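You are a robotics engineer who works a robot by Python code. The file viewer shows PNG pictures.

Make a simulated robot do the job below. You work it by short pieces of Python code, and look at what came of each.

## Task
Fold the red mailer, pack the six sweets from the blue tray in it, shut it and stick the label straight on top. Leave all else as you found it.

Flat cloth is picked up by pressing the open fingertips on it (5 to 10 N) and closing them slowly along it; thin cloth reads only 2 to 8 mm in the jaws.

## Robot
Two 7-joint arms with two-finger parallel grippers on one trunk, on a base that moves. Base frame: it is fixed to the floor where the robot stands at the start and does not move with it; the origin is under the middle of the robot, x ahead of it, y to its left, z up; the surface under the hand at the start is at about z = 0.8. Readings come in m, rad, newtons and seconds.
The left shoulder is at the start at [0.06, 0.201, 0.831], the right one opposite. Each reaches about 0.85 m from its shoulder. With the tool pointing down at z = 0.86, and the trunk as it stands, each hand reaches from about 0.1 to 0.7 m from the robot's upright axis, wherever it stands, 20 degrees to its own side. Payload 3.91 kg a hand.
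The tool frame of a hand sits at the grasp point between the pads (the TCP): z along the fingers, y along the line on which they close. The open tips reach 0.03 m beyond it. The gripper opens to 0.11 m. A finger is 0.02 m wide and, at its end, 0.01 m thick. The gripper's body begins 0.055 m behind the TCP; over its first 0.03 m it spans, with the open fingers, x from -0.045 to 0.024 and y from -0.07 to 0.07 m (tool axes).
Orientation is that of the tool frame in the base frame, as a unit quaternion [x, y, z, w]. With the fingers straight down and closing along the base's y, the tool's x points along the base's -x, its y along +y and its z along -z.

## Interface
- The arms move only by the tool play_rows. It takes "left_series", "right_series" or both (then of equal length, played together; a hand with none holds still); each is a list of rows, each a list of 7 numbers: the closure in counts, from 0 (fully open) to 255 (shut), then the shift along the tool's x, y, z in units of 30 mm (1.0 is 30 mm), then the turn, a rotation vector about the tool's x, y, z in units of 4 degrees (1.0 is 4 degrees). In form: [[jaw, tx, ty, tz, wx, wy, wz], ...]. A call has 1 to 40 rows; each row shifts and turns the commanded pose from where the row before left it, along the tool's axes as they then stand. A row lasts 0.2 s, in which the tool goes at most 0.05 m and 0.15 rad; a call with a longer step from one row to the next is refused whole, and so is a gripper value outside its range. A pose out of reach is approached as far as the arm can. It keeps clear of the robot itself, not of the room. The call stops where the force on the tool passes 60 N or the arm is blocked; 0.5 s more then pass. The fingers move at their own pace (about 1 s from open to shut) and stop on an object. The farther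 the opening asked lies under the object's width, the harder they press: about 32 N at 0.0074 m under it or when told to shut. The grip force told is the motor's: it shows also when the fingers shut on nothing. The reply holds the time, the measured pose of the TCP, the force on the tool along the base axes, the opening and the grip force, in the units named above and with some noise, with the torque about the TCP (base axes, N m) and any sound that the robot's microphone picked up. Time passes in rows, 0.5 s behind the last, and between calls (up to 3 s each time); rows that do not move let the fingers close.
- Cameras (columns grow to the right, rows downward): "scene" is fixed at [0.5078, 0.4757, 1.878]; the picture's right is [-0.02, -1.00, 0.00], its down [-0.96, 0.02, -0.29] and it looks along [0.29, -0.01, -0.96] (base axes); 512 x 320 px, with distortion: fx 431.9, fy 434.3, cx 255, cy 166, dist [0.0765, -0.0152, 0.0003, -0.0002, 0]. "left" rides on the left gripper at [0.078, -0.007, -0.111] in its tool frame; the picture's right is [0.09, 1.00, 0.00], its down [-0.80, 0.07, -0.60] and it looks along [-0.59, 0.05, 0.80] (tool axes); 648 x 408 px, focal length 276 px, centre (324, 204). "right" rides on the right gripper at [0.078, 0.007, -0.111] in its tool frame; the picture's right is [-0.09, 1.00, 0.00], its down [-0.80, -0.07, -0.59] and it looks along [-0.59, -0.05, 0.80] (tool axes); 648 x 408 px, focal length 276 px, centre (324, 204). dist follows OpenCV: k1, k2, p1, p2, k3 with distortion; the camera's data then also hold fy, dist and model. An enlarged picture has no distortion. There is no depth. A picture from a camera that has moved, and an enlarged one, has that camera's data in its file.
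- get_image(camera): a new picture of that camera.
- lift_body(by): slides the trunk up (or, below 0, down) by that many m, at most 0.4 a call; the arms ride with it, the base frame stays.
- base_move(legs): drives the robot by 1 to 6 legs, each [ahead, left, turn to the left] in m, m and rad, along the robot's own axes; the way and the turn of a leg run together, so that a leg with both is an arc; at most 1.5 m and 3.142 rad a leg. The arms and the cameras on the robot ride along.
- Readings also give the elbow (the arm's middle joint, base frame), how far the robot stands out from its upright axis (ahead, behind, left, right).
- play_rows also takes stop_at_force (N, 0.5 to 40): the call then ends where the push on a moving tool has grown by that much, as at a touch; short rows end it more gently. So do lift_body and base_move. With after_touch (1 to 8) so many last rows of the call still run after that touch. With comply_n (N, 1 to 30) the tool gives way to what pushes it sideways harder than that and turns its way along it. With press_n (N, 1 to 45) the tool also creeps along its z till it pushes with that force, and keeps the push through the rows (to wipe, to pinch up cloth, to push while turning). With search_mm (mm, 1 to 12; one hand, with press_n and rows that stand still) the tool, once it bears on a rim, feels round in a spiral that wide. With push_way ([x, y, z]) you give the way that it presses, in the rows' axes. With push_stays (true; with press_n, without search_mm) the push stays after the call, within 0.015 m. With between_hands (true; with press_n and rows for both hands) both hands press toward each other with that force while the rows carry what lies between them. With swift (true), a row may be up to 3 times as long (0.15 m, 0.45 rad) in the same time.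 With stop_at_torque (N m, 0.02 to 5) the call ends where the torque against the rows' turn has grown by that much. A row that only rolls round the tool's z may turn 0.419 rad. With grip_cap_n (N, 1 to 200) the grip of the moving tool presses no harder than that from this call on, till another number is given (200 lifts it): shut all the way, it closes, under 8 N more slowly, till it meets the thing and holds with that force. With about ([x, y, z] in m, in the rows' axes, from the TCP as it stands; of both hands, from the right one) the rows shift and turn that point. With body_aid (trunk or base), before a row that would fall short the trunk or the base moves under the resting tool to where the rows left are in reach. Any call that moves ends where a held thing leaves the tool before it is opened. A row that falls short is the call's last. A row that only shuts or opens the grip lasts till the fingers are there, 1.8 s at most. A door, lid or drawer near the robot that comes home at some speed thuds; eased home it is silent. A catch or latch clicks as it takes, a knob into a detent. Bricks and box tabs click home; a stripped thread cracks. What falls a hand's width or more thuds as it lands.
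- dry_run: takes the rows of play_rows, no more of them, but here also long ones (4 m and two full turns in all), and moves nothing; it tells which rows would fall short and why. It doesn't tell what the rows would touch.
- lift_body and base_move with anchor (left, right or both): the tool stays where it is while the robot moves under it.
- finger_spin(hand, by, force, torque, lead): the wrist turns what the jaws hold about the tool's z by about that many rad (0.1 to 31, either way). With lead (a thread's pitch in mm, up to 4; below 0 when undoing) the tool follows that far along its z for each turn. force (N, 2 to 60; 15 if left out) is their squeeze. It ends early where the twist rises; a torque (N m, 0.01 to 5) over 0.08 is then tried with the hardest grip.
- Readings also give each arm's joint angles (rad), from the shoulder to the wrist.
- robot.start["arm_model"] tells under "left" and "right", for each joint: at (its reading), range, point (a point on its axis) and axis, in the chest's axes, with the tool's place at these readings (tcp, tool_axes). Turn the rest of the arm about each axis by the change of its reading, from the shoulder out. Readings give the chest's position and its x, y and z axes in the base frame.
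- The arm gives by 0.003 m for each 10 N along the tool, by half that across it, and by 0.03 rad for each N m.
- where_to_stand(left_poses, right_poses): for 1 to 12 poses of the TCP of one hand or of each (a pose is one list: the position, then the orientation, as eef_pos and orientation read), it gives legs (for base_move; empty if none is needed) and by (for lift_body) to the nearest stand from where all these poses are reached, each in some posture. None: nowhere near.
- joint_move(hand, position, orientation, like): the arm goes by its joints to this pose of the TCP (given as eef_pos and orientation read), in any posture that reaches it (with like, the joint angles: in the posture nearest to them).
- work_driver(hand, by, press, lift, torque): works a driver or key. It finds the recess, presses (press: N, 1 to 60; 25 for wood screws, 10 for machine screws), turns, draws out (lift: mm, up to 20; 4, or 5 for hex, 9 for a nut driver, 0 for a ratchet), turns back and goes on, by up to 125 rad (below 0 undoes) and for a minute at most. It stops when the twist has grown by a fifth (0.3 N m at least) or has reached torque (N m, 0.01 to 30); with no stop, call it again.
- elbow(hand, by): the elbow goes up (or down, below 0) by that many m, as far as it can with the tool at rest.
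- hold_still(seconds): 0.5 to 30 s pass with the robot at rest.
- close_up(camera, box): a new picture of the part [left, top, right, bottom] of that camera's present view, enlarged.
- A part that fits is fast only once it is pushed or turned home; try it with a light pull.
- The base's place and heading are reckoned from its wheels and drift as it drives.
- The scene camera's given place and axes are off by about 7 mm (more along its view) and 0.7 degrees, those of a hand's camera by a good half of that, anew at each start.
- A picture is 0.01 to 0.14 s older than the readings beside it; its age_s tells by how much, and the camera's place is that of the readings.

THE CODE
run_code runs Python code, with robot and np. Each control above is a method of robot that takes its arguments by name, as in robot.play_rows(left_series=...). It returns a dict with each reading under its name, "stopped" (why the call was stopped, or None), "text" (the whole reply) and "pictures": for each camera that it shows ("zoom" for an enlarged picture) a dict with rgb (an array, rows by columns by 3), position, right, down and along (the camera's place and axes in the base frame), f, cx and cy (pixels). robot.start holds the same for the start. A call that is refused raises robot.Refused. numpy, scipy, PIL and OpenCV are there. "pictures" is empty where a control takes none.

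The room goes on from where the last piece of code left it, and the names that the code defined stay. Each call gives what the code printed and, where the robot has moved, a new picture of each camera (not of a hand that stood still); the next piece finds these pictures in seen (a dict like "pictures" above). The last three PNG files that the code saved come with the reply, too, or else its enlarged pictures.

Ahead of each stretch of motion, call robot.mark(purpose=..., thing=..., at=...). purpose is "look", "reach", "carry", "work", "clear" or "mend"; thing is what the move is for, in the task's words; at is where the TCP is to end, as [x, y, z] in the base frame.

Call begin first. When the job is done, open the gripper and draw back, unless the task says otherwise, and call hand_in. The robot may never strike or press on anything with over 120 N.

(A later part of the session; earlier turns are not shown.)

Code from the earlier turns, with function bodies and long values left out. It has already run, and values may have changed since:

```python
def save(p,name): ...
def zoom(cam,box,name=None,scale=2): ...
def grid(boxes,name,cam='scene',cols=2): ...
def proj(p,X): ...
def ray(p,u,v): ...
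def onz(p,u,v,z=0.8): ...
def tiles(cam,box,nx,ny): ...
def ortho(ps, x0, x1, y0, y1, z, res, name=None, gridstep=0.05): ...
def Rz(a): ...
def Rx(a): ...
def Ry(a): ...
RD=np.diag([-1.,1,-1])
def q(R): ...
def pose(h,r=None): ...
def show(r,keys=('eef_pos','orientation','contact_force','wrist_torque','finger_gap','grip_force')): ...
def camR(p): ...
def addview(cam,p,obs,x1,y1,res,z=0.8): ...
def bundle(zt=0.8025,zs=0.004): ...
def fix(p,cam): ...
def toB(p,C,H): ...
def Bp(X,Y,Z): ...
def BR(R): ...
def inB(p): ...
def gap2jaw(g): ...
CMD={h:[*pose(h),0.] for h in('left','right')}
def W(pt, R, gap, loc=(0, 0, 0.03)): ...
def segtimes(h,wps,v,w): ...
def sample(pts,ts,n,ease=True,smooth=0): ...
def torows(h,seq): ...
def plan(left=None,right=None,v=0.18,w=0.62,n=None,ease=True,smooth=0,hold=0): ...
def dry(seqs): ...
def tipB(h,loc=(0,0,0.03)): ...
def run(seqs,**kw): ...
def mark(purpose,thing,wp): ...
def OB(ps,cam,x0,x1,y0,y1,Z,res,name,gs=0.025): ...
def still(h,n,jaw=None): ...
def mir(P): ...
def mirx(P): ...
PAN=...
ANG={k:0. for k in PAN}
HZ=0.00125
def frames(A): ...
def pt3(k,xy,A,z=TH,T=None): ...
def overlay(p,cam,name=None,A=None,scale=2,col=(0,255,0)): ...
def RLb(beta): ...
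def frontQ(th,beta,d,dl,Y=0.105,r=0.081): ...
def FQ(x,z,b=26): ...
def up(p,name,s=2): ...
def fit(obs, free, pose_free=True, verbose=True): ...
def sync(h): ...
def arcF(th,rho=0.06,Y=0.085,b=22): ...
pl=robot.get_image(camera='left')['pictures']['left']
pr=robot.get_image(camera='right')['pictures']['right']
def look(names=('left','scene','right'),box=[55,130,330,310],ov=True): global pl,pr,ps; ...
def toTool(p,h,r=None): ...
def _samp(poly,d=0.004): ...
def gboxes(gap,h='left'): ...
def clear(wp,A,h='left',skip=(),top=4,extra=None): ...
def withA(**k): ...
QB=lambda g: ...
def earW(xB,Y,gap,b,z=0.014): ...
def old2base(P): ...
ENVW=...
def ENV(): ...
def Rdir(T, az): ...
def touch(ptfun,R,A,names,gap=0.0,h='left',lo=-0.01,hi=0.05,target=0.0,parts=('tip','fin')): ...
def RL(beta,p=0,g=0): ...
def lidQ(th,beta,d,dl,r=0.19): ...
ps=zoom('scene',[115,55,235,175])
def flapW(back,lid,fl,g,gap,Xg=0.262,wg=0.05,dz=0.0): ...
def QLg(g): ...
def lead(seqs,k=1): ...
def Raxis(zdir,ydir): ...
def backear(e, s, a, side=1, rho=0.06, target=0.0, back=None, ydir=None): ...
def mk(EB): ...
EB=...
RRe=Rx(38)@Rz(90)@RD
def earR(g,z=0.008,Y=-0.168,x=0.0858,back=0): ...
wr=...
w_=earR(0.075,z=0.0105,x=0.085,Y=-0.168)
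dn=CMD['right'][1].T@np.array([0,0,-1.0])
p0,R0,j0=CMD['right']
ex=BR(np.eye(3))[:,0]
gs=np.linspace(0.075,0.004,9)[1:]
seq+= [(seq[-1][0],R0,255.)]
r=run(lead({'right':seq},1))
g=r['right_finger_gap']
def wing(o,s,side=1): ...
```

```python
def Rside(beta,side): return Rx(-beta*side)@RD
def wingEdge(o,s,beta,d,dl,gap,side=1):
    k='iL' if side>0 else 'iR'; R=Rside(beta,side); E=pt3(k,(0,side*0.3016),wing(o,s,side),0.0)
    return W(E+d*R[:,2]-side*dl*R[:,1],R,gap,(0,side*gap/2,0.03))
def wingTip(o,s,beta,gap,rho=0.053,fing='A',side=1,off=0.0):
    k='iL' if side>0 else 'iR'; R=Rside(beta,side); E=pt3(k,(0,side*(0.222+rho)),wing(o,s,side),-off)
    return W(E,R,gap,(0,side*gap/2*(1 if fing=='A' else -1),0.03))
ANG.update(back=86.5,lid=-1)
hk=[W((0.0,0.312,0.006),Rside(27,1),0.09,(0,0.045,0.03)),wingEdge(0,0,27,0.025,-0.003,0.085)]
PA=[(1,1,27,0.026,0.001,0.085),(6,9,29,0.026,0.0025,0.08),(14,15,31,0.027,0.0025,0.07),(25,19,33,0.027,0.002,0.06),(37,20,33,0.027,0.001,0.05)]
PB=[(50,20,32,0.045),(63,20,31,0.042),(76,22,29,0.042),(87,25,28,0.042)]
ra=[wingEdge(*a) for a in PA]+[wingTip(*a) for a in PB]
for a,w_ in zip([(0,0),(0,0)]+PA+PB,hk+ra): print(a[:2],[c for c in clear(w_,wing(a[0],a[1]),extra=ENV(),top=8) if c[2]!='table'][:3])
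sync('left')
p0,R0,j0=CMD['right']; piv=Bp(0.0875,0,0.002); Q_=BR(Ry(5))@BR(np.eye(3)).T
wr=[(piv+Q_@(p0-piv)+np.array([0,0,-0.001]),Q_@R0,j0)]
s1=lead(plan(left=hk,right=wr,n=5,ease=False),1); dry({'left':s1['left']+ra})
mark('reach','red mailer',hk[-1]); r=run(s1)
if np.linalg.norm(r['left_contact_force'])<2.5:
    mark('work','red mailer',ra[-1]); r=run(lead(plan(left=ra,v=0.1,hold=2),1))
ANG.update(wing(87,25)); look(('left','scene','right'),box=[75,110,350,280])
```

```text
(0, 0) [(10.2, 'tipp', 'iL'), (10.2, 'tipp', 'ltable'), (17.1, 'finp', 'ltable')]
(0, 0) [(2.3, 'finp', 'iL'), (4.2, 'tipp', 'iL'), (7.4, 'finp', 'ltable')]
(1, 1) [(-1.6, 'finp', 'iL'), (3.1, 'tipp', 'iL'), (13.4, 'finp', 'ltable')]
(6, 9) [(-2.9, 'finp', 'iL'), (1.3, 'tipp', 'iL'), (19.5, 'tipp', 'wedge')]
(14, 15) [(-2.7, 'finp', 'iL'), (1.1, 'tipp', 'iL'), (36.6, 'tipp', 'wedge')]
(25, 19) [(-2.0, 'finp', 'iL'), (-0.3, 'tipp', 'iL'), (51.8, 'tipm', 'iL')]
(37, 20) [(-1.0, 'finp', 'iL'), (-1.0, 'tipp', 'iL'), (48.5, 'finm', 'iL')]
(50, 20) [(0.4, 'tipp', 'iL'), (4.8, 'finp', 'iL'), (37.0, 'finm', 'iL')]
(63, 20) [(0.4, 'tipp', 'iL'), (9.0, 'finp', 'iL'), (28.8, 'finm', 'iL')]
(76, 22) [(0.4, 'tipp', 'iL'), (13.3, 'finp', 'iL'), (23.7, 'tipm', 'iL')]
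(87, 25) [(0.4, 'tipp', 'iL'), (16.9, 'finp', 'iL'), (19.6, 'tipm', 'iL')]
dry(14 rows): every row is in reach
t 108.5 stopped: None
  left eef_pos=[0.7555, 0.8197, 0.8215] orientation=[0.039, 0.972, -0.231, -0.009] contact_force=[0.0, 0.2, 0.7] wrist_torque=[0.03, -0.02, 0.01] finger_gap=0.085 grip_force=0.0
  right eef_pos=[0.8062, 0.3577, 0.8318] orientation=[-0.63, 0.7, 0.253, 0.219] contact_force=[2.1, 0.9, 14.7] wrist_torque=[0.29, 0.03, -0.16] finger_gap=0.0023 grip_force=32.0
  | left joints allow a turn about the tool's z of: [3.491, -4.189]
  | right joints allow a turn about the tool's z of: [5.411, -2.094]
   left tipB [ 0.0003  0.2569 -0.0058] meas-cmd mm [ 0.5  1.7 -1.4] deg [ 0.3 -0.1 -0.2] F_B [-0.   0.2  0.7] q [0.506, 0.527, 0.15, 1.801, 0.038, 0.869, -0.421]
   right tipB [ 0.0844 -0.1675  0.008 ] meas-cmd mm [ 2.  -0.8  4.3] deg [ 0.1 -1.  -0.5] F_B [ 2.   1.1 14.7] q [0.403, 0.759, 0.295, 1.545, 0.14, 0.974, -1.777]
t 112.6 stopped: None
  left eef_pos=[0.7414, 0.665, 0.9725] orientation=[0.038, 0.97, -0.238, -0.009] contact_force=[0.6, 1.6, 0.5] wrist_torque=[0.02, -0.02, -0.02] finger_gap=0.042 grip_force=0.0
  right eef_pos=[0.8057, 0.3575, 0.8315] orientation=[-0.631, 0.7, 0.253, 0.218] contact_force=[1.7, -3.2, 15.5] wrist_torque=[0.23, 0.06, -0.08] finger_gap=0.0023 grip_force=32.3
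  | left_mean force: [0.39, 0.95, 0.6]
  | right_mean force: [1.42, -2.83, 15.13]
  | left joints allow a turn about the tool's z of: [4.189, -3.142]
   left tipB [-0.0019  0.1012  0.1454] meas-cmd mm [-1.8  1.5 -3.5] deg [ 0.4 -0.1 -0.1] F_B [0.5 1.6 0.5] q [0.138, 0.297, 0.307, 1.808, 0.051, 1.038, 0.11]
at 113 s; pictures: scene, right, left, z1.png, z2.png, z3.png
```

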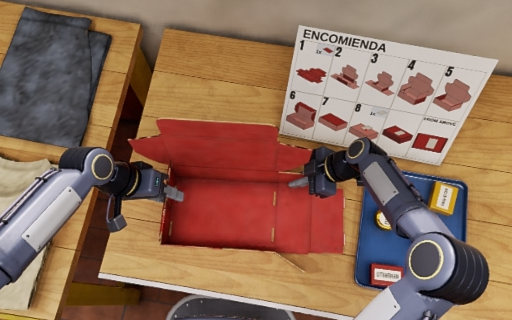

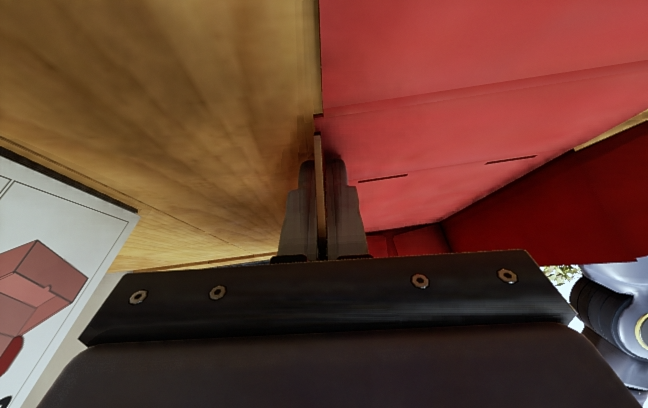

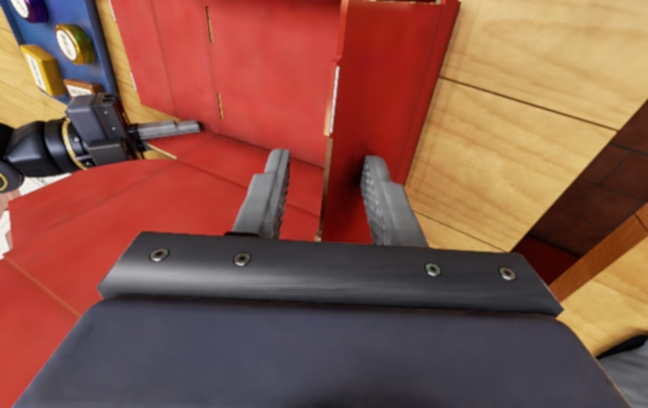

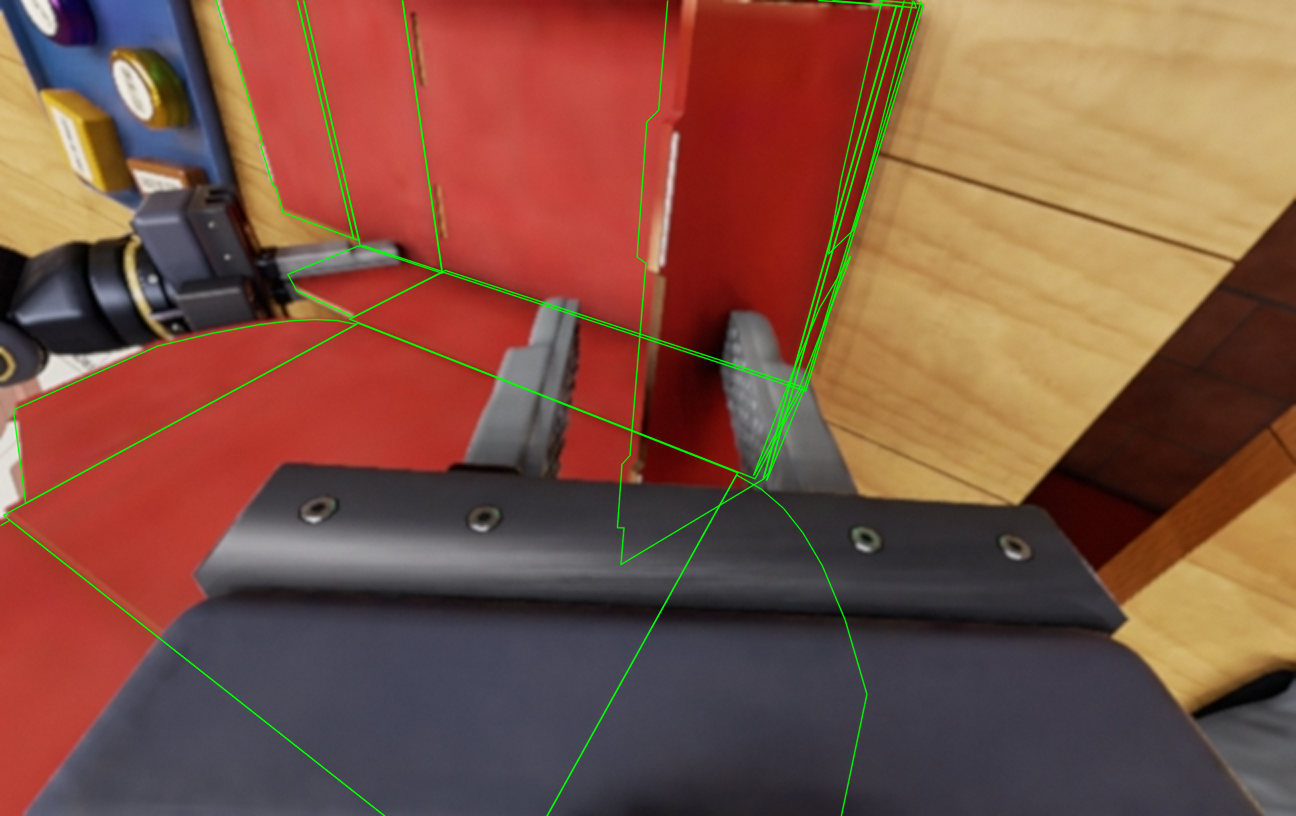

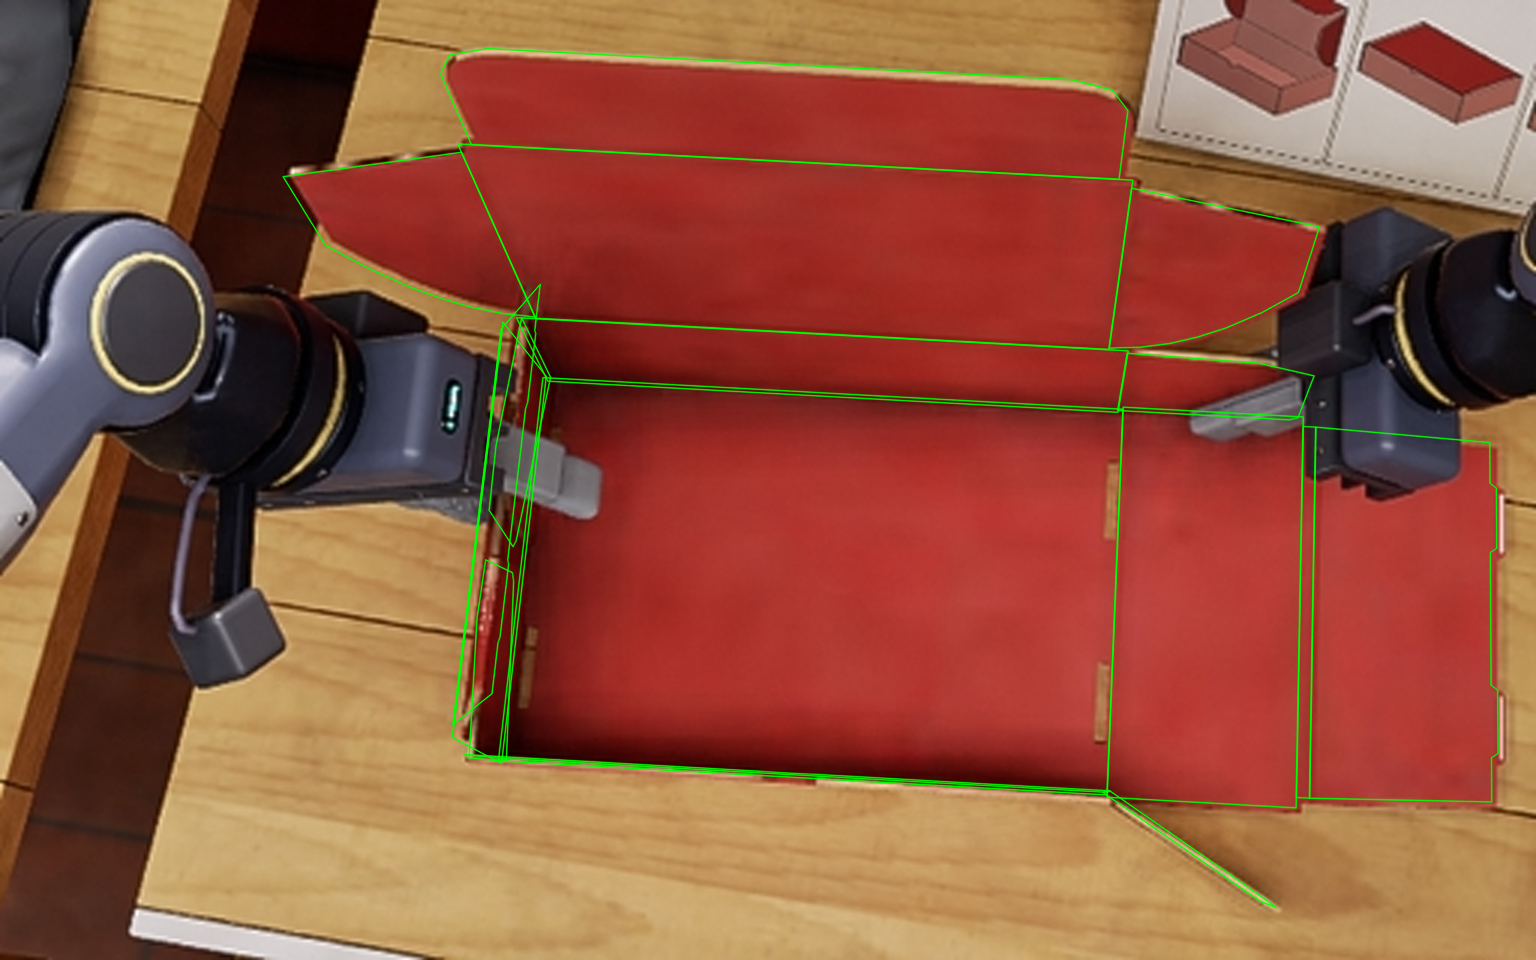

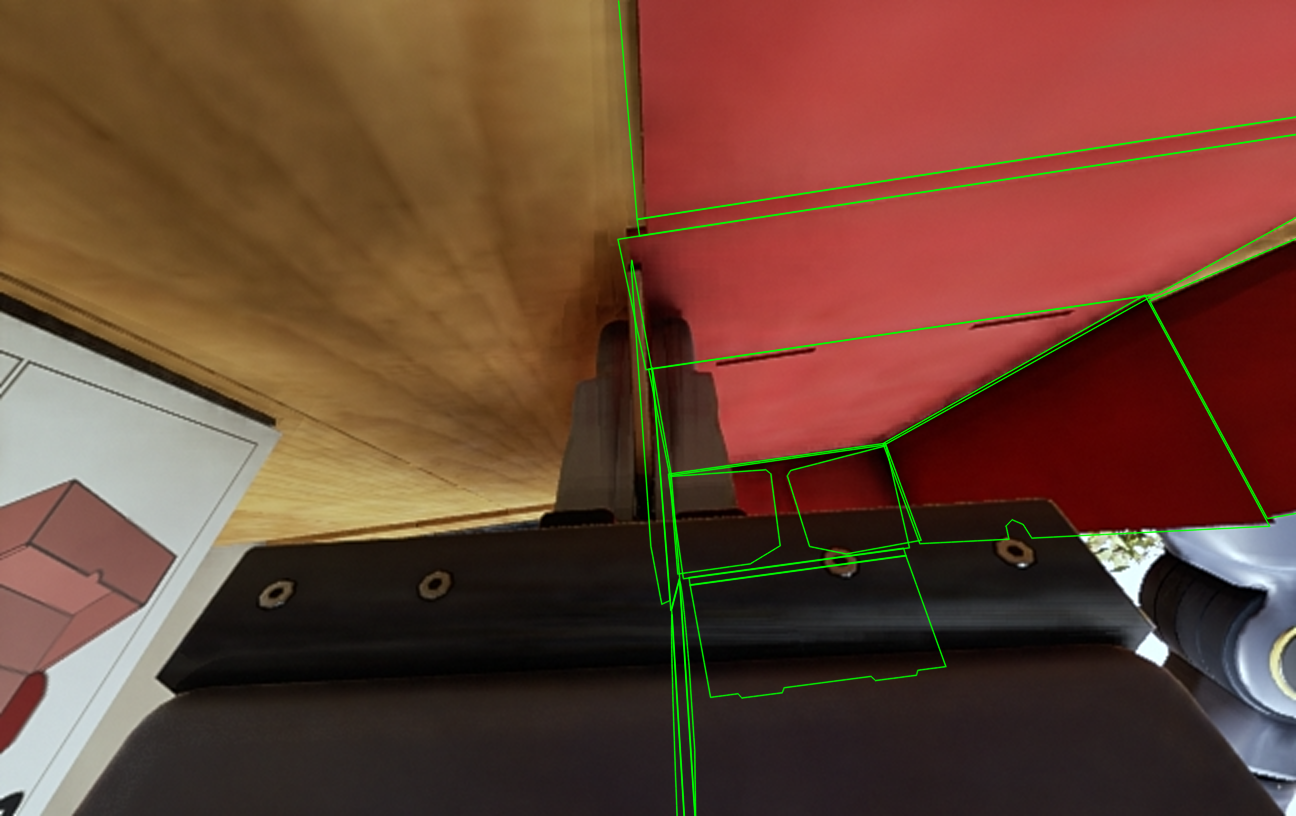

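```python
PC=[(90,36,27,0.04),(91,50,27,0.04),(91,64,27,0.036),(90,77,26,0.022),(90,87,21,0.008),(90,91,13,0.002),(90,90,5,0.002),(90,88,-2,0.002)]
rc=[wingTip(*a) for a in PC]
mark('work','red mailer',rc[-1]); r=run(lead(plan(left=rc,n=13,ease=False),1))
ANG.update(wing(90,90)); look(('left','scene','right'),box=[75,110,350,280])
```

```text
t 115.6 stopped: None
  left eef_pos=[0.7399, 0.6242, 0.9198] orientation=[0.04, 0.999, 0.02, 0.004] contact_force=[1.8, -0.9, 1.3] wrist_torque=[-0.02, 0.02, 0.01] finger_gap=0.0016 grip_force=0.1
  right eef_pos=[0.8057, 0.3576, 0.8315] orientation=[-0.632, 0.7, 0.252, 0.217] contact_force=[0.8, -1.8, 16.1] wrist_torque=[0.2, 0.07, -0.09] finger_gap=0.0023 grip_force=32.1
  | left joints allow a turn about the tool's z of: [4.189, -3.665]
   left tipB [-0.0001  0.0755  0.0893] meas-cmd mm [-0.3 -0.2 -1.9] deg [ 0.3 -0.4 -0.2] F_B [ 1.9 -0.8  1.3] q [-0.318, 0.499, 0.152, 1.789, -0.485, 1.084, 0.716]
at 116 s; pictures: scene, left, z1.png, z2.png, z3.png
```

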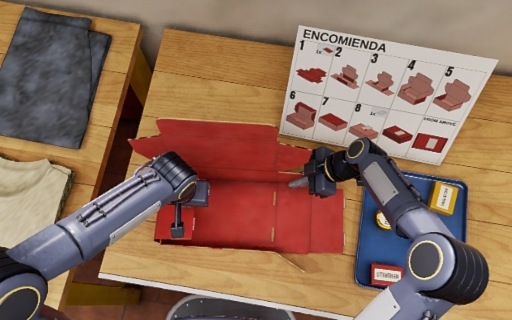

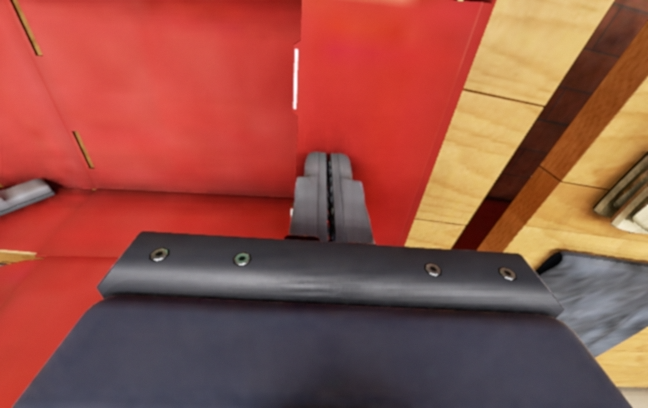

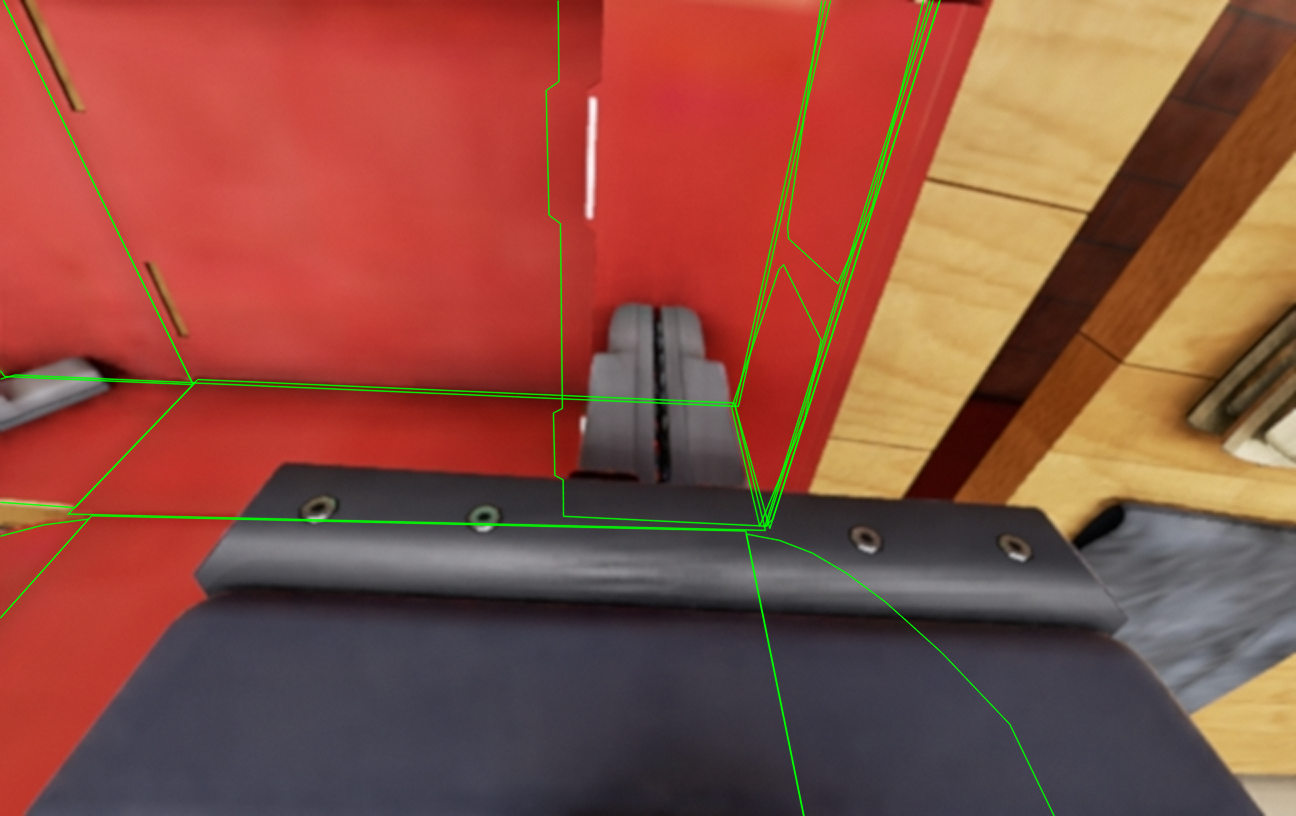

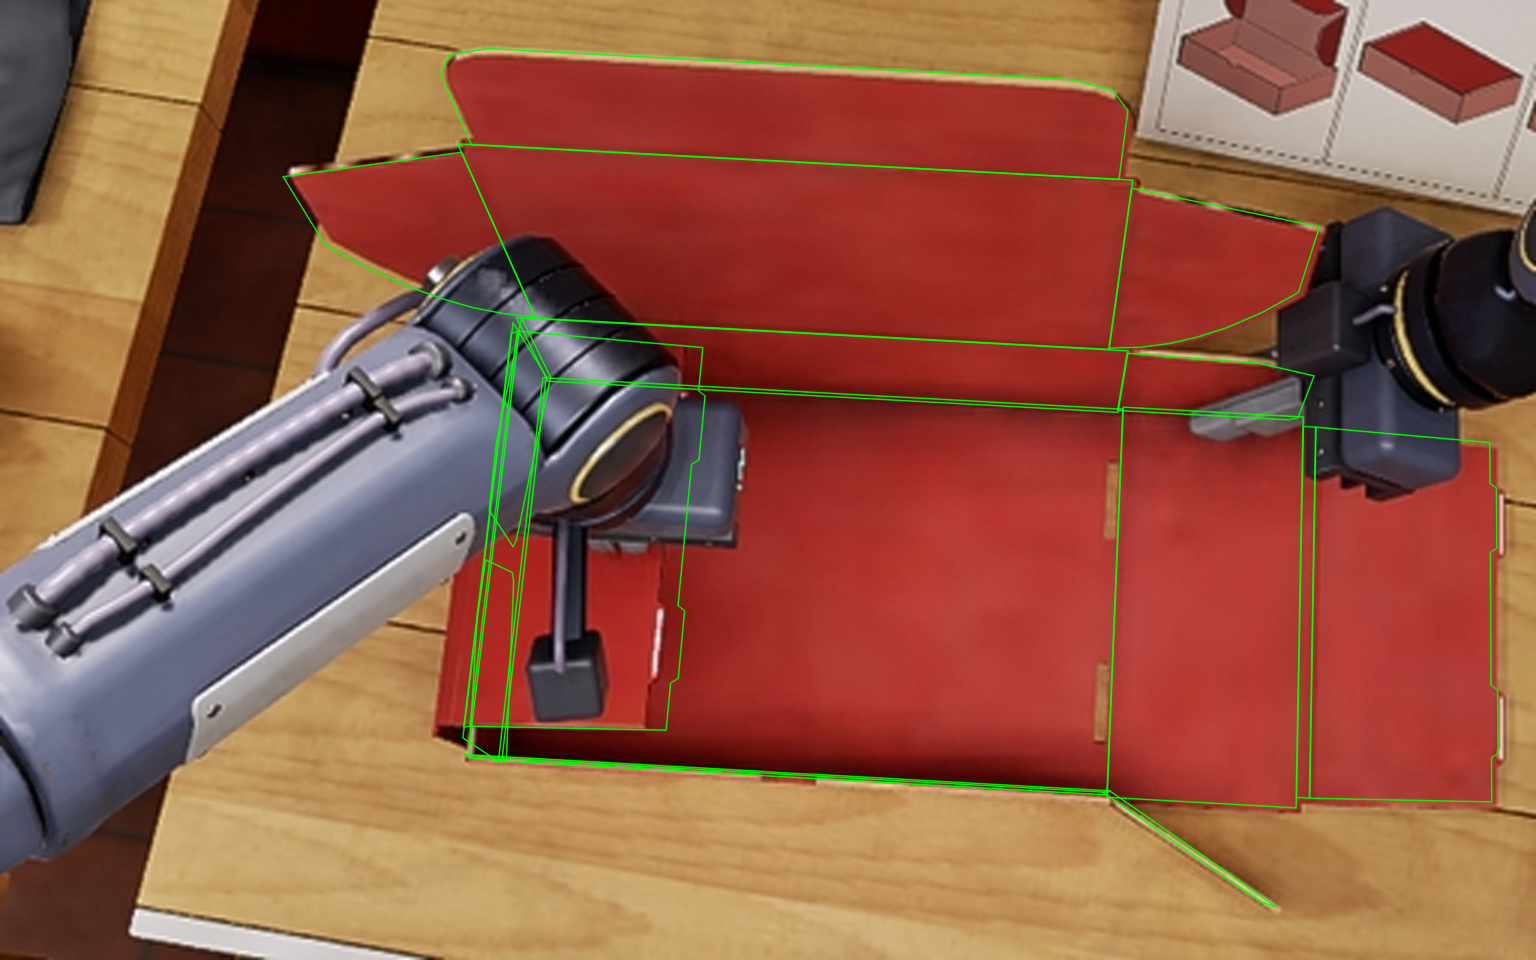

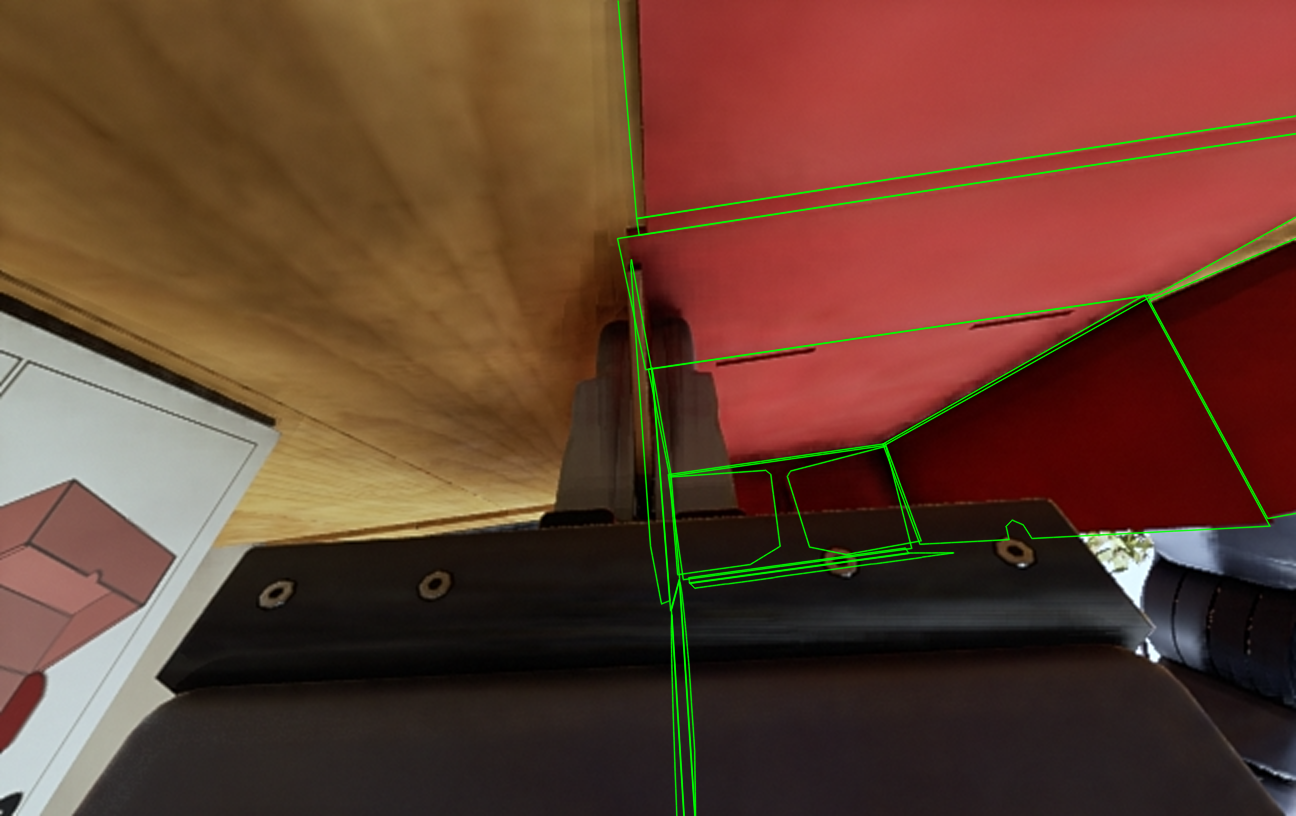

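```python
print('PA',PA);print('PB',PB);print('PC',PC)
print('EB',EB)
print(ANG)
print(PAN)
print(ENVW)
print('RRe',np.round(RRe,3))
for h in('left','right'): print(h,tipB(h),np.round(pose(h)[1],3),CMD[h])
look(['oL','iL','sL','front','back'],[75,110,350,280],True)
```

```text
PA [(1, 1, 27, 0.026, 0.001, 0.085), (6, 9, 29, 0.026, 0.0025, 0.08), (14, 15, 31, 0.027, 0.0025, 0.07), (25, 19, 33, 0.027, 0.002, 0.06), (37, 20, 33, 0.027, 0.001, 0.05)]
PB [(50, 20, 32, 0.045), (63, 20, 31, 0.042), (76, 22, 29, 0.042), (87, 25, 28, 0.042)]
PC [(90, 36, 27, 0.04), (91, 50, 27, 0.04), (91, 64, 27, 0.036), (90, 77, 26, 0.022), (90, 87, 21, 0.008), (90, 91, 13, 0.002), (90, 90, 5, 0.002), (90, 88, -2, 0.002)]
EB [(-4, 0.046, (0.16, 0.62, 0.77), 59.6, 6, (0.6, 1, -0.5)), (15, 0.036, (0.18, 0.62, 0.76), 68, 0, (0.5, 1, -0.5)), (40, 0.024, (0.22, 0.62, 0.75), 68, 0, (0.3, 1, -0.5)), (65, 0.016, (0.3, 0.58, 0.75), 66, 0, (0.15, 1, -0.5)), (90, 0.015, (0.42, 0.5, 0.75), 61, 0, (0, 1, -0.5)), (115, 0.015, (0.52, 0.42, 0.74), 58, 0, (0, 1, -0.5)), (140, 0.015, (0.6, 0.34, 0.72), 56, 0, (0, 1, -0.5)), (158, 0.015, (0.63, 0.3, 0.72), 55, 0, (0, 1, -0.5)), (170, 0.015, (0.64, 0.28, 0.72), 55, 0, (0, 1, -0.5))]
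{'floor': 0.0, 'front': np.float64(83.83433778578558), 'back': 86.5, 'eFL': np.float64(86.91804794639515), 'eFR': np.float64(-31.1908416337847), 'eBL': np.float64(85.61696214079008), 'eBR': 0, 'oL': 90, 'oR': 0.0, 'sL': 45.0, 'sR': 0.0, 'iL': 45.0, 'iR': 0.0, 'lid': -1, 'fL': np.float64(1.8311011158683617), 'fR': 0.0, 'tuck': 0.0}
{'floor': (None, [(-0.0875, -0.1335), (-0.0875, 0.1335), (0.0875, 0.1335), (0.0875, -0.1335)], None, None), 'front': ('floor', [(-0.0875, 0.1313), (-0.1683, 0.1313), (-0.1683, 0.0105), (-0.161, 0.008), (-0.158, 0), (-0.161, -0.008), (-0.1683, -0.0105), (-0.1683, -0.1313), (-0.0875, -0.1313)], (-0.0875, 0), (0, 1, 0)), 'back': ('floor', [(0.0875, 0.1313), (0.169, 0.1313), (0.169, -0.1313), (0.0875, -0.1313)], (0.0875, 0), (0, -1, 0)), 'eFL': ('front', [(-0.09, 0.131), (-0.09, 0.2095), (-0.0935, 0.2132), (-0.1505, 0.2132), (-0.1625, 0.188), (-0.166, 0.131)], (0, 0.131), (1, 0, 0)), 'eFR': ('front', [(-0.09, -0.131), (-0.09, -0.2095), (-0.0935, -0.2132), (-0.1505, -0.2132), (-0.1625, -0.188), (-0.166, -0.131)], (0, -0.131), (-1, 0, 0)), 'eBL': ('back', [(0.09, 0.131), (0.09, 0.2095), (0.0935, 0.2132), (0.1505, 0.2132), (0.1625, 0.188), (0.166, 0.131)], (0, 0.131), (1, 0, 0)), 'eBR': ('back', [(0.09, -0.131), (0.09, -0.2095), (0.0935, -0.2132), (0.1505, -0.2132), (0.1625, -0.188), (0.166, -0.131)], (0, -0.131), (-1, 0, 0)), 'oL': ('floor', [(-0.0885, 0.1335), (-0.0885, 0.2162), (0.0885, 0.2162), (0.0885, 0.1335)], (0, 0.1335), (1, 0, 0)), 'oR': ('floor', [(-0.0885, -0.1335), (-0.0885, -0.2162), (0.0885, -0.2162), (0.0885, -0.1335)], (0, -0.1335), (-1, 0, 0)), 'sL': ('oL', [(-0.084, 0.2162), (-0.084, 0.222), (0.084, 0.222), (0.084, 0.2162)], (0, 0.2162), (1, 0, 0)), 'sR': ('oR', [(-0.084, -0.2162), (-0.084, -0.222), (0.084, -0.222), (0.084, -0.2162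)], (0, -0.2162), (-1, 0, 0)), 'iL': ('sL', [(-0.084, 0.222), (-0.0812, 0.3016), (-0.062, 0.3016), (-0.06, 0.3045), (-0.032, 0.3045), (-0.03, 0.3016), (0.03, 0.3016), (0.032, 0.3045), (0.06, 0.3045), (0.062, 0.3016), (0.0812, 0.3016), (0.084, 0.222)], (0, 0.222), (1, 0, 0)), 'iR': ('sR', [(-0.084, -0.222), (-0.0812, -0.3016), (-0.062, -0.3016), (-0.06, -0.3045), (-0.032, -0.3045), (-0.03, -0.3016), (0.03, -0.3016), (0.032, -0.3045), (0.06, -0.3045), (0.062, -0.3016), (0.0812, -0.3016), (0.084, -0.222)], (0, -0.222), (-1, 0, 0)), 'lid': ('back', [(0.1695, 0.123), (0.339, 0.123), (0.339, -0.123), (0.1695, -0.123)], (0.1695, 0), (0, -1, 0)), 'fL': ('lid', [(0.171, 0.123), (0.174, 0.136), (0.18, 0.148), (0.189, 0.159), (0.201, 0.17), (0.22, 0.183), (0.243, 0.195), (0.307, 0.195), (0.332, 0.123)], (0, 0.123), (1, 0, 0)), 'fR': ('lid', [(0.171, -0.123), (0.174, -0.136), (0.18, -0.148), (0.189, -0.159), (0.201, -0.17), (0.22, -0.183), (0.243, -0.195), (0.307, -0.195), (0.332, -0.123)], (0, -0.123), (-1, 0, 0)), 'tuck': ('lid', [(0.339, 0.118), (0.394, 0.118), (0.4085, 0.112), (0.4145, 0.098), (0.4145, -0.098), (0.4085, -0.112), (0.394, -0.118), (0.339, -0.118)], (0.339, 0), (0, -1, 0))}
{'ltable': array([[0.53046177, 0.92561891, 0.8005    ],
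       [0.53062841, 0.92861428, 0.8005    ],
       [0.53079506, 0.93160965, 0.8005    ],
       ...,
       [1.30401468, 1.00408223, 0.8005    ],
       [1.30457016, 1.01406679, 0.8005    ],
       [1.30512565, 1.02405135, 0.8005    ]], shape=(5211, 3)), 'jeans': array([[0.9108252 , 0.92158901, 0.8305    ],
       [0.91126959, 0.92957666, 0.8305    ],
       [0.91171398, 0.93756431, 0.8305    ],
       ...,
       [1.30498652, 1.09355941, 0.8305    ],
       [1.3054309 , 1.10154705, 0.8305    ],
       [1.30587529, 1.1095347 , 0.8305    ]], shape=(1568, 3)), 'shirt': array([[0.50476895, 1.00387194, 0.8355    ],
       [0.50521334, 1.01185959, 0.8355    ],
       [0.50565772, 1.01984723, 0.8355    ],
       ...,
       [0.88120407, 1.14525978, 0.8355    ],
       [0.88164846, 1.15324742, 0.8355    ],
       [0.88209285, 1.16123507, 0.8355    ]], shape=(1504, 3)), 'wedge': array([[0.59598673, 0.84323689, 0.8005    ],
       [0.59598673, 0.84323689, 0.7905    ],
       [0.59598673, 0.84323689, 0.7805    ],
       ...,
       [1.28583192, 0.71326183, 0.7905    ],
       [1.28583192, 0.71326183, 0.7805    ],
       [1.28583192, 0.71326183, 0.7705    ]], shape=(700, 3)), 'sheet': array([[ 0.94431226,  0.39784157,  0.801     ],
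       [ 0.94825773,  0.39694272,  0.80750363],
       [ 0.95220321,  0.39604386,  0.81400726],
       ...,
       [ 0.99539288, -0.05198458,  1.04163428],
       [ 0.99933836, -0.05288343,  1.04813791],
       [ 1.00328383, -0.05378228,  1.05464154]], shape=(2400, 3)), 'tray': array([[ 0.84849876,  0.17816083,  0.816     ],
       [ 0.84267061,  0.17938927,  0.816     ],
       [ 0.83684247,  0.18061771,  0.816     ],
       ...,
       [ 0.52758295, -0.01427618,  0.816     ],
       [ 0.52175481, -0.01304774,  0.816     ],
       [ 0.51592666, -0.0118193 ,  0.816     ]], shape=(2000, 3))}
RRe [[-0.    -1.     0.   ]
 [-0.788  0.     0.616]
 [-0.616  0.    -0.788]]
left [-0.0001  0.0755  0.0893] [[-0.997  0.08   0.01 ]
 [ 0.08   0.996  0.04 ]
 [-0.006  0.04  -0.999]] [array([0.74017999, 0.62435472, 0.92166791]), array([[-0.99708152,  0.07629776,  0.00266438],
       [ 0.07634427,  0.99647412,  0.03479764],
       [ 0.        ,  0.0348995 , -0.99939083]]), np.float64(250.36363636363637)]
right [ 0.0838 -0.1677  0.0076] [[-0.107 -0.994 -0.015]
 [-0.775  0.074  0.627]
 [-0.622  0.079 -0.779]] [array([0.80415137, 0.35853425, 0.82748358]), array([[-0.11359256, -0.99301076, -0.03203694],
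       [-0.77462553,  0.06832704,  0.6287183 ],
       [-0.62213505,  0.09623436, -0.77697293]]), np.float64(255.0)]
Traceback (most recent call last):
  File "code57", line 9, in <module>
    look(['oL','iL','sL','front','back'],[75,110,350,280],True)
    ~~~~^^^^^^^^^^^^^^^^^^^^^^^^^^^^^^^^^^^^^^^^^^^^^^^^^^^^^^^
  File "code25", line 9, in look
    p=robot.get_image(camera=c)['pictures'][c]; s=2
      ~~~~~~~~~~~~~~~^^^^^^^^^^
Refused: no such camera
at 116 s; pictures: none, as the robot has not moved
```

```python
look(box=[75,110,350,280],ov=False)
```

```text
at 116 s; pictures: z1.png, z2.png, z3.png
```

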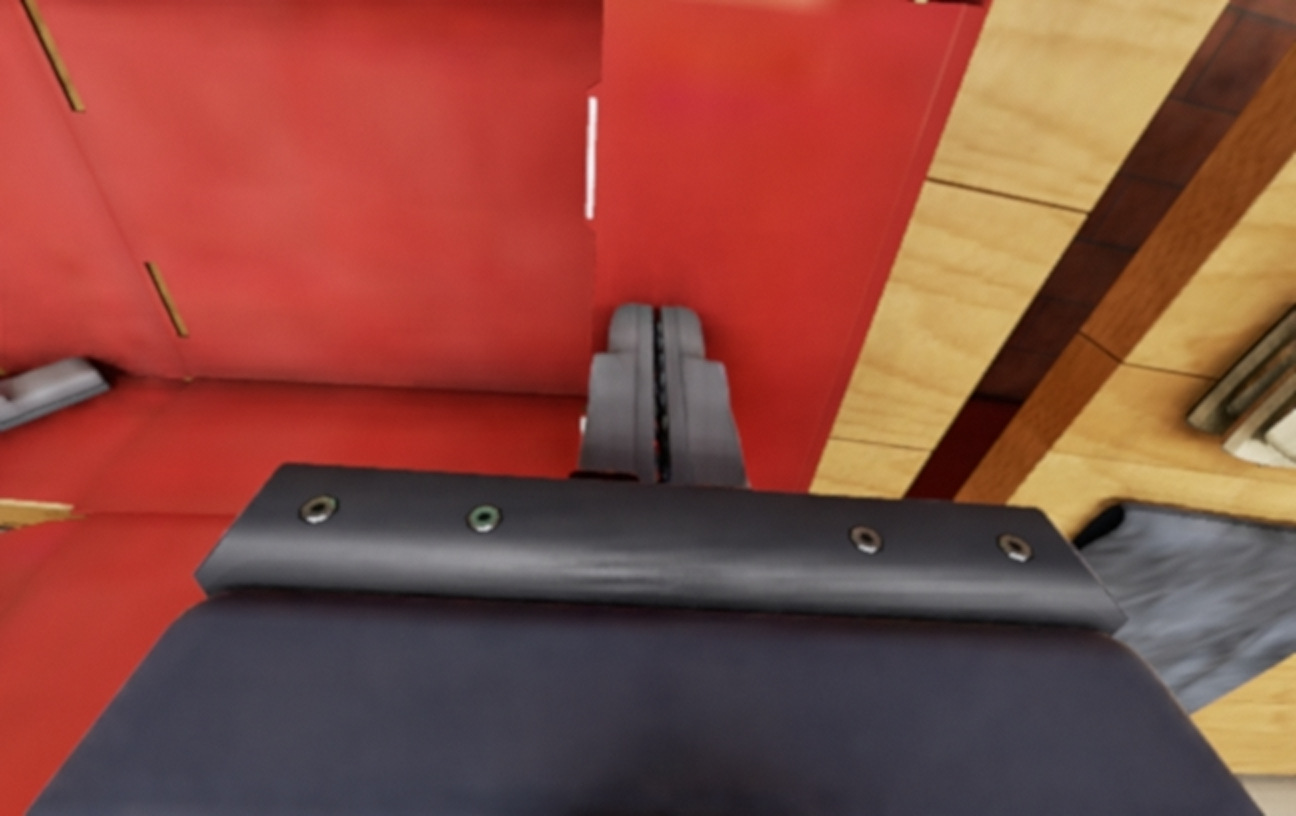

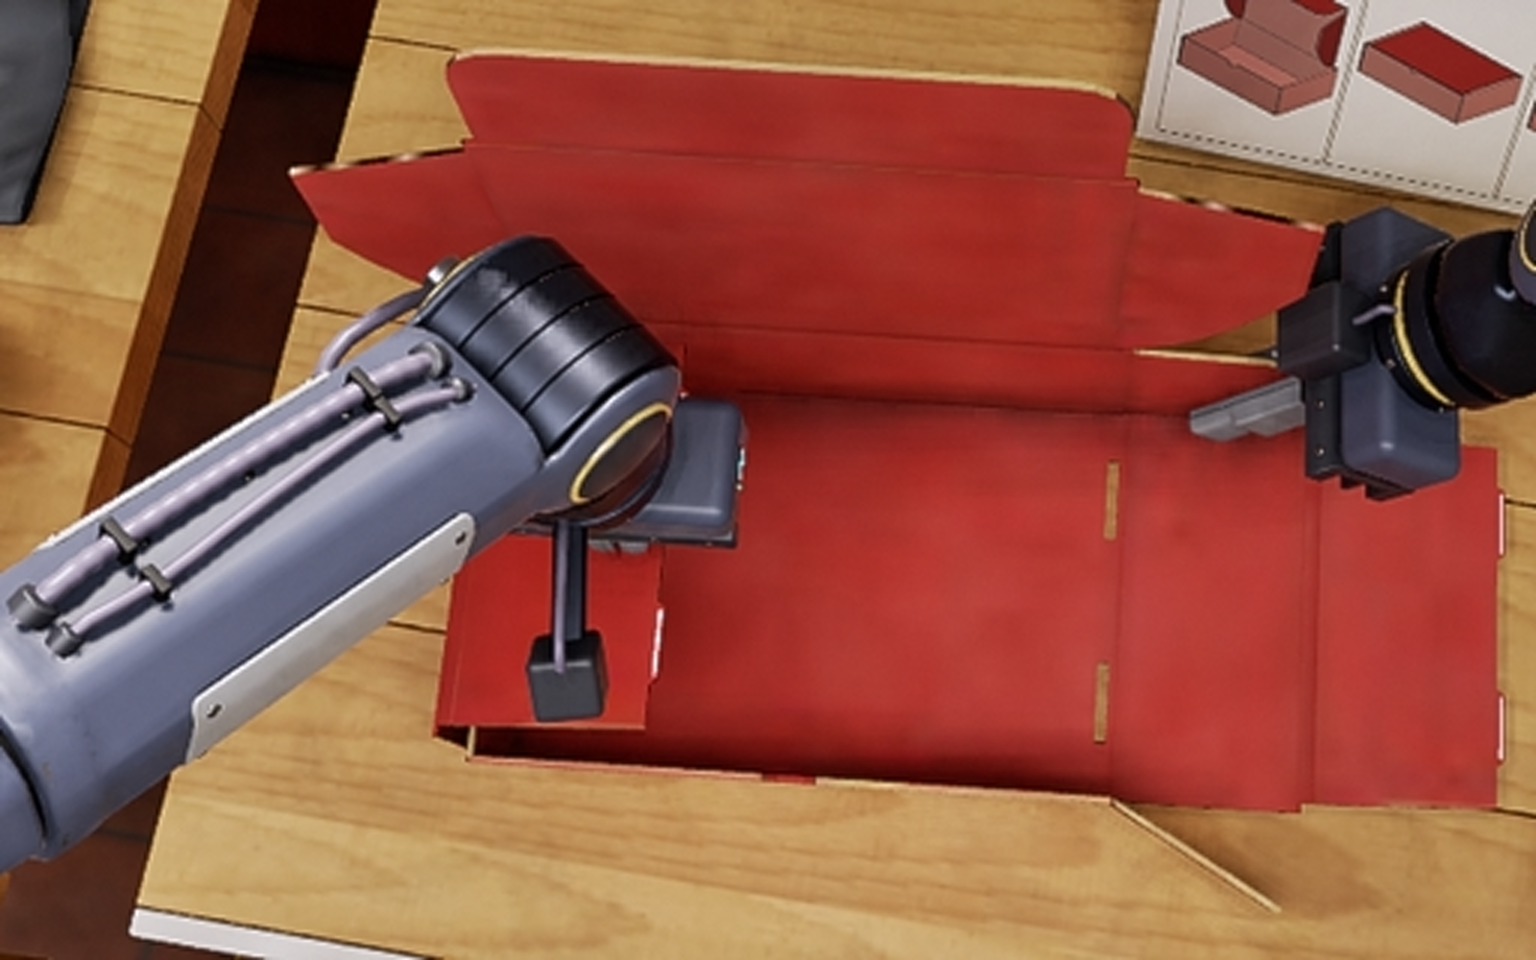

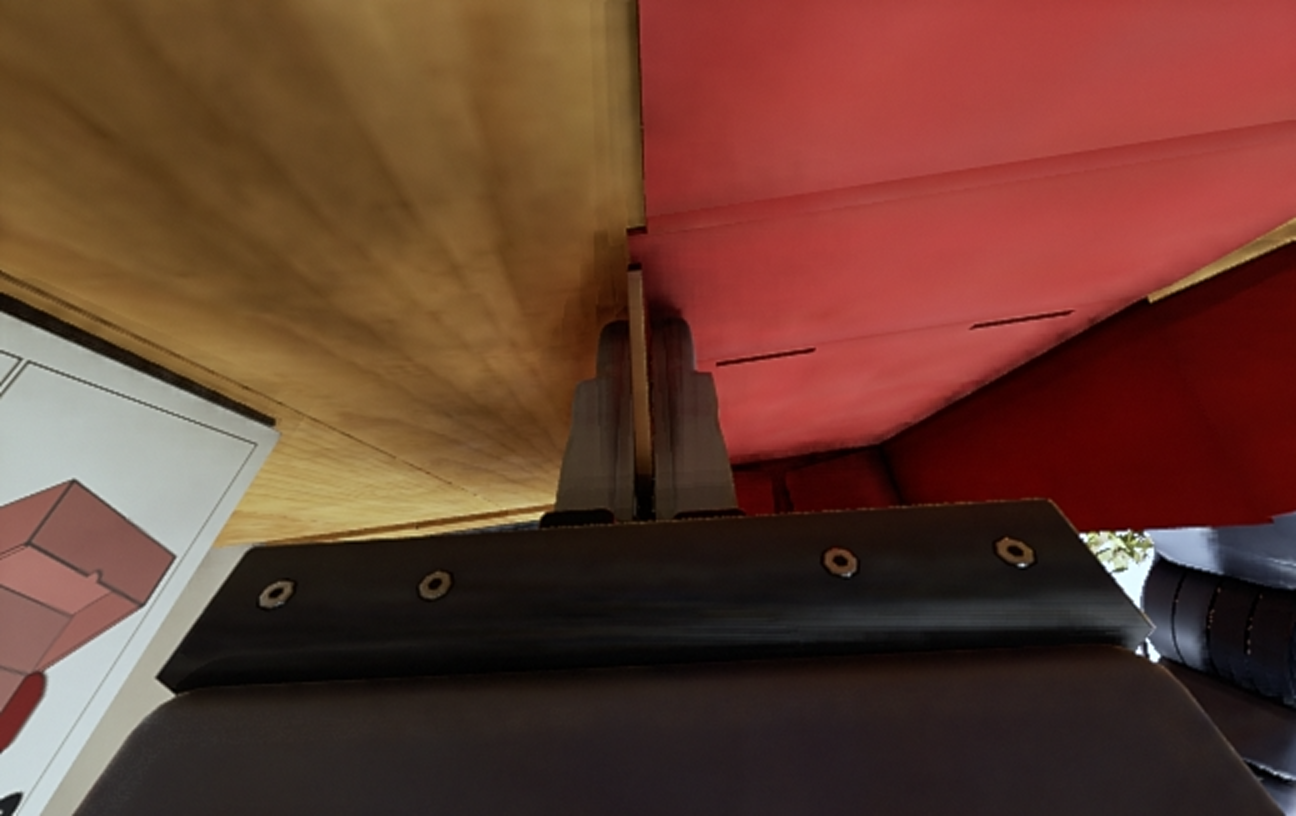

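```python
def rollW(YB,zB,YA,beta,side=1,X=0.0):
    g=max((YA-YB)/np.cos(np.radians(beta)),0)
    return W((X,side*YB,zB),Rside(beta,side),g,(0,-side*g/2,0.03))
R1=[rollW(0.070,0.088,0.078,-5),rollW(0.070,0.087,0.112,-6),rollW(0.070,0.086,0.153,-6),rollW(0.071,0.074,0.153,-3.5)]
for w_ in R1: print(np.round(inB(w_[0]),4),w_[2],clear(w_,withA(oL=86),skip=('iL',),extra=ENV()))
sq=lead(plan(left=R1,v=0.035,w=0.2,hold=0),1)
print(len(sq['left'])); dry(sq)
mark('work','left side wall of the mailer',R1[-1])
r=run(sq)
look(box=[75,110,350,280],ov=False)
```

```text
[0.     0.0714 0.1182] 236.3837048310143 [(46.3, 'tipp', 'sL'), (48.3, 'finp', 'sL'), (49.1, 'tipp', 'eFL'), (50.3, 'box', 'lid')]
[0.     0.0879 0.119 ] 157.10005750795216 [(12.9, 'tipp', 'sL'), (18.1, 'tipp', 'oL'), (22.7, 'tipp', 'eFL'), (25.1, 'tipp', 'eBL')]
[0.     0.1084 0.1202] 61.53106602761979 [(16.3, 'tipp', 'oL'), (16.3, 'tipp', 'sL'), (27.0, 'tipp', 'eFL'), (27.7, 'tipp', 'eBL')]
[-0.      0.1102  0.1065] 64.55387048777537 [(12.2, 'tipp', 'oL'), (12.2, 'tipp', 'sL'), (17.2, 'tipp', 'eBL'), (17.8, 'tipp', 'eFL')]
10
dry(10 rows): every row is in reach
t 117.9 stopped: None
  left eef_pos=[0.7419, 0.6582, 0.9076] orientation=[0.039, 0.999, 0.029, 0.003] contact_force=[0.7, -2.9, 2.7] wrist_torque=[-0.21, -0.02, 0.03] finger_gap=0.0833 grip_force=0.9
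  right eef_pos=[0.8056, 0.3576, 0.8315] orientation=[-0.632, 0.7, 0.252, 0.217] contact_force=[0.7, -1.7, 15.2] wrist_torque=[0.18, 0.06, -0.1] finger_gap=0.0023 grip_force=32.0
  | left joints allow a turn about the tool's z of: [4.014, -3.665]
   left tipB [-0.0008  0.1101  0.0772] meas-cmd mm [-1.  -1.7  0.6] deg [-0.2 -0.2 -0.1] F_B [ 0.9 -2.8  2.7] q [-0.262, 0.475, 0.117, 1.838, -0.51, 1.044, 0.658]
at 118 s; pictures: scene, left, z1.png, z2.png, z3.png
```

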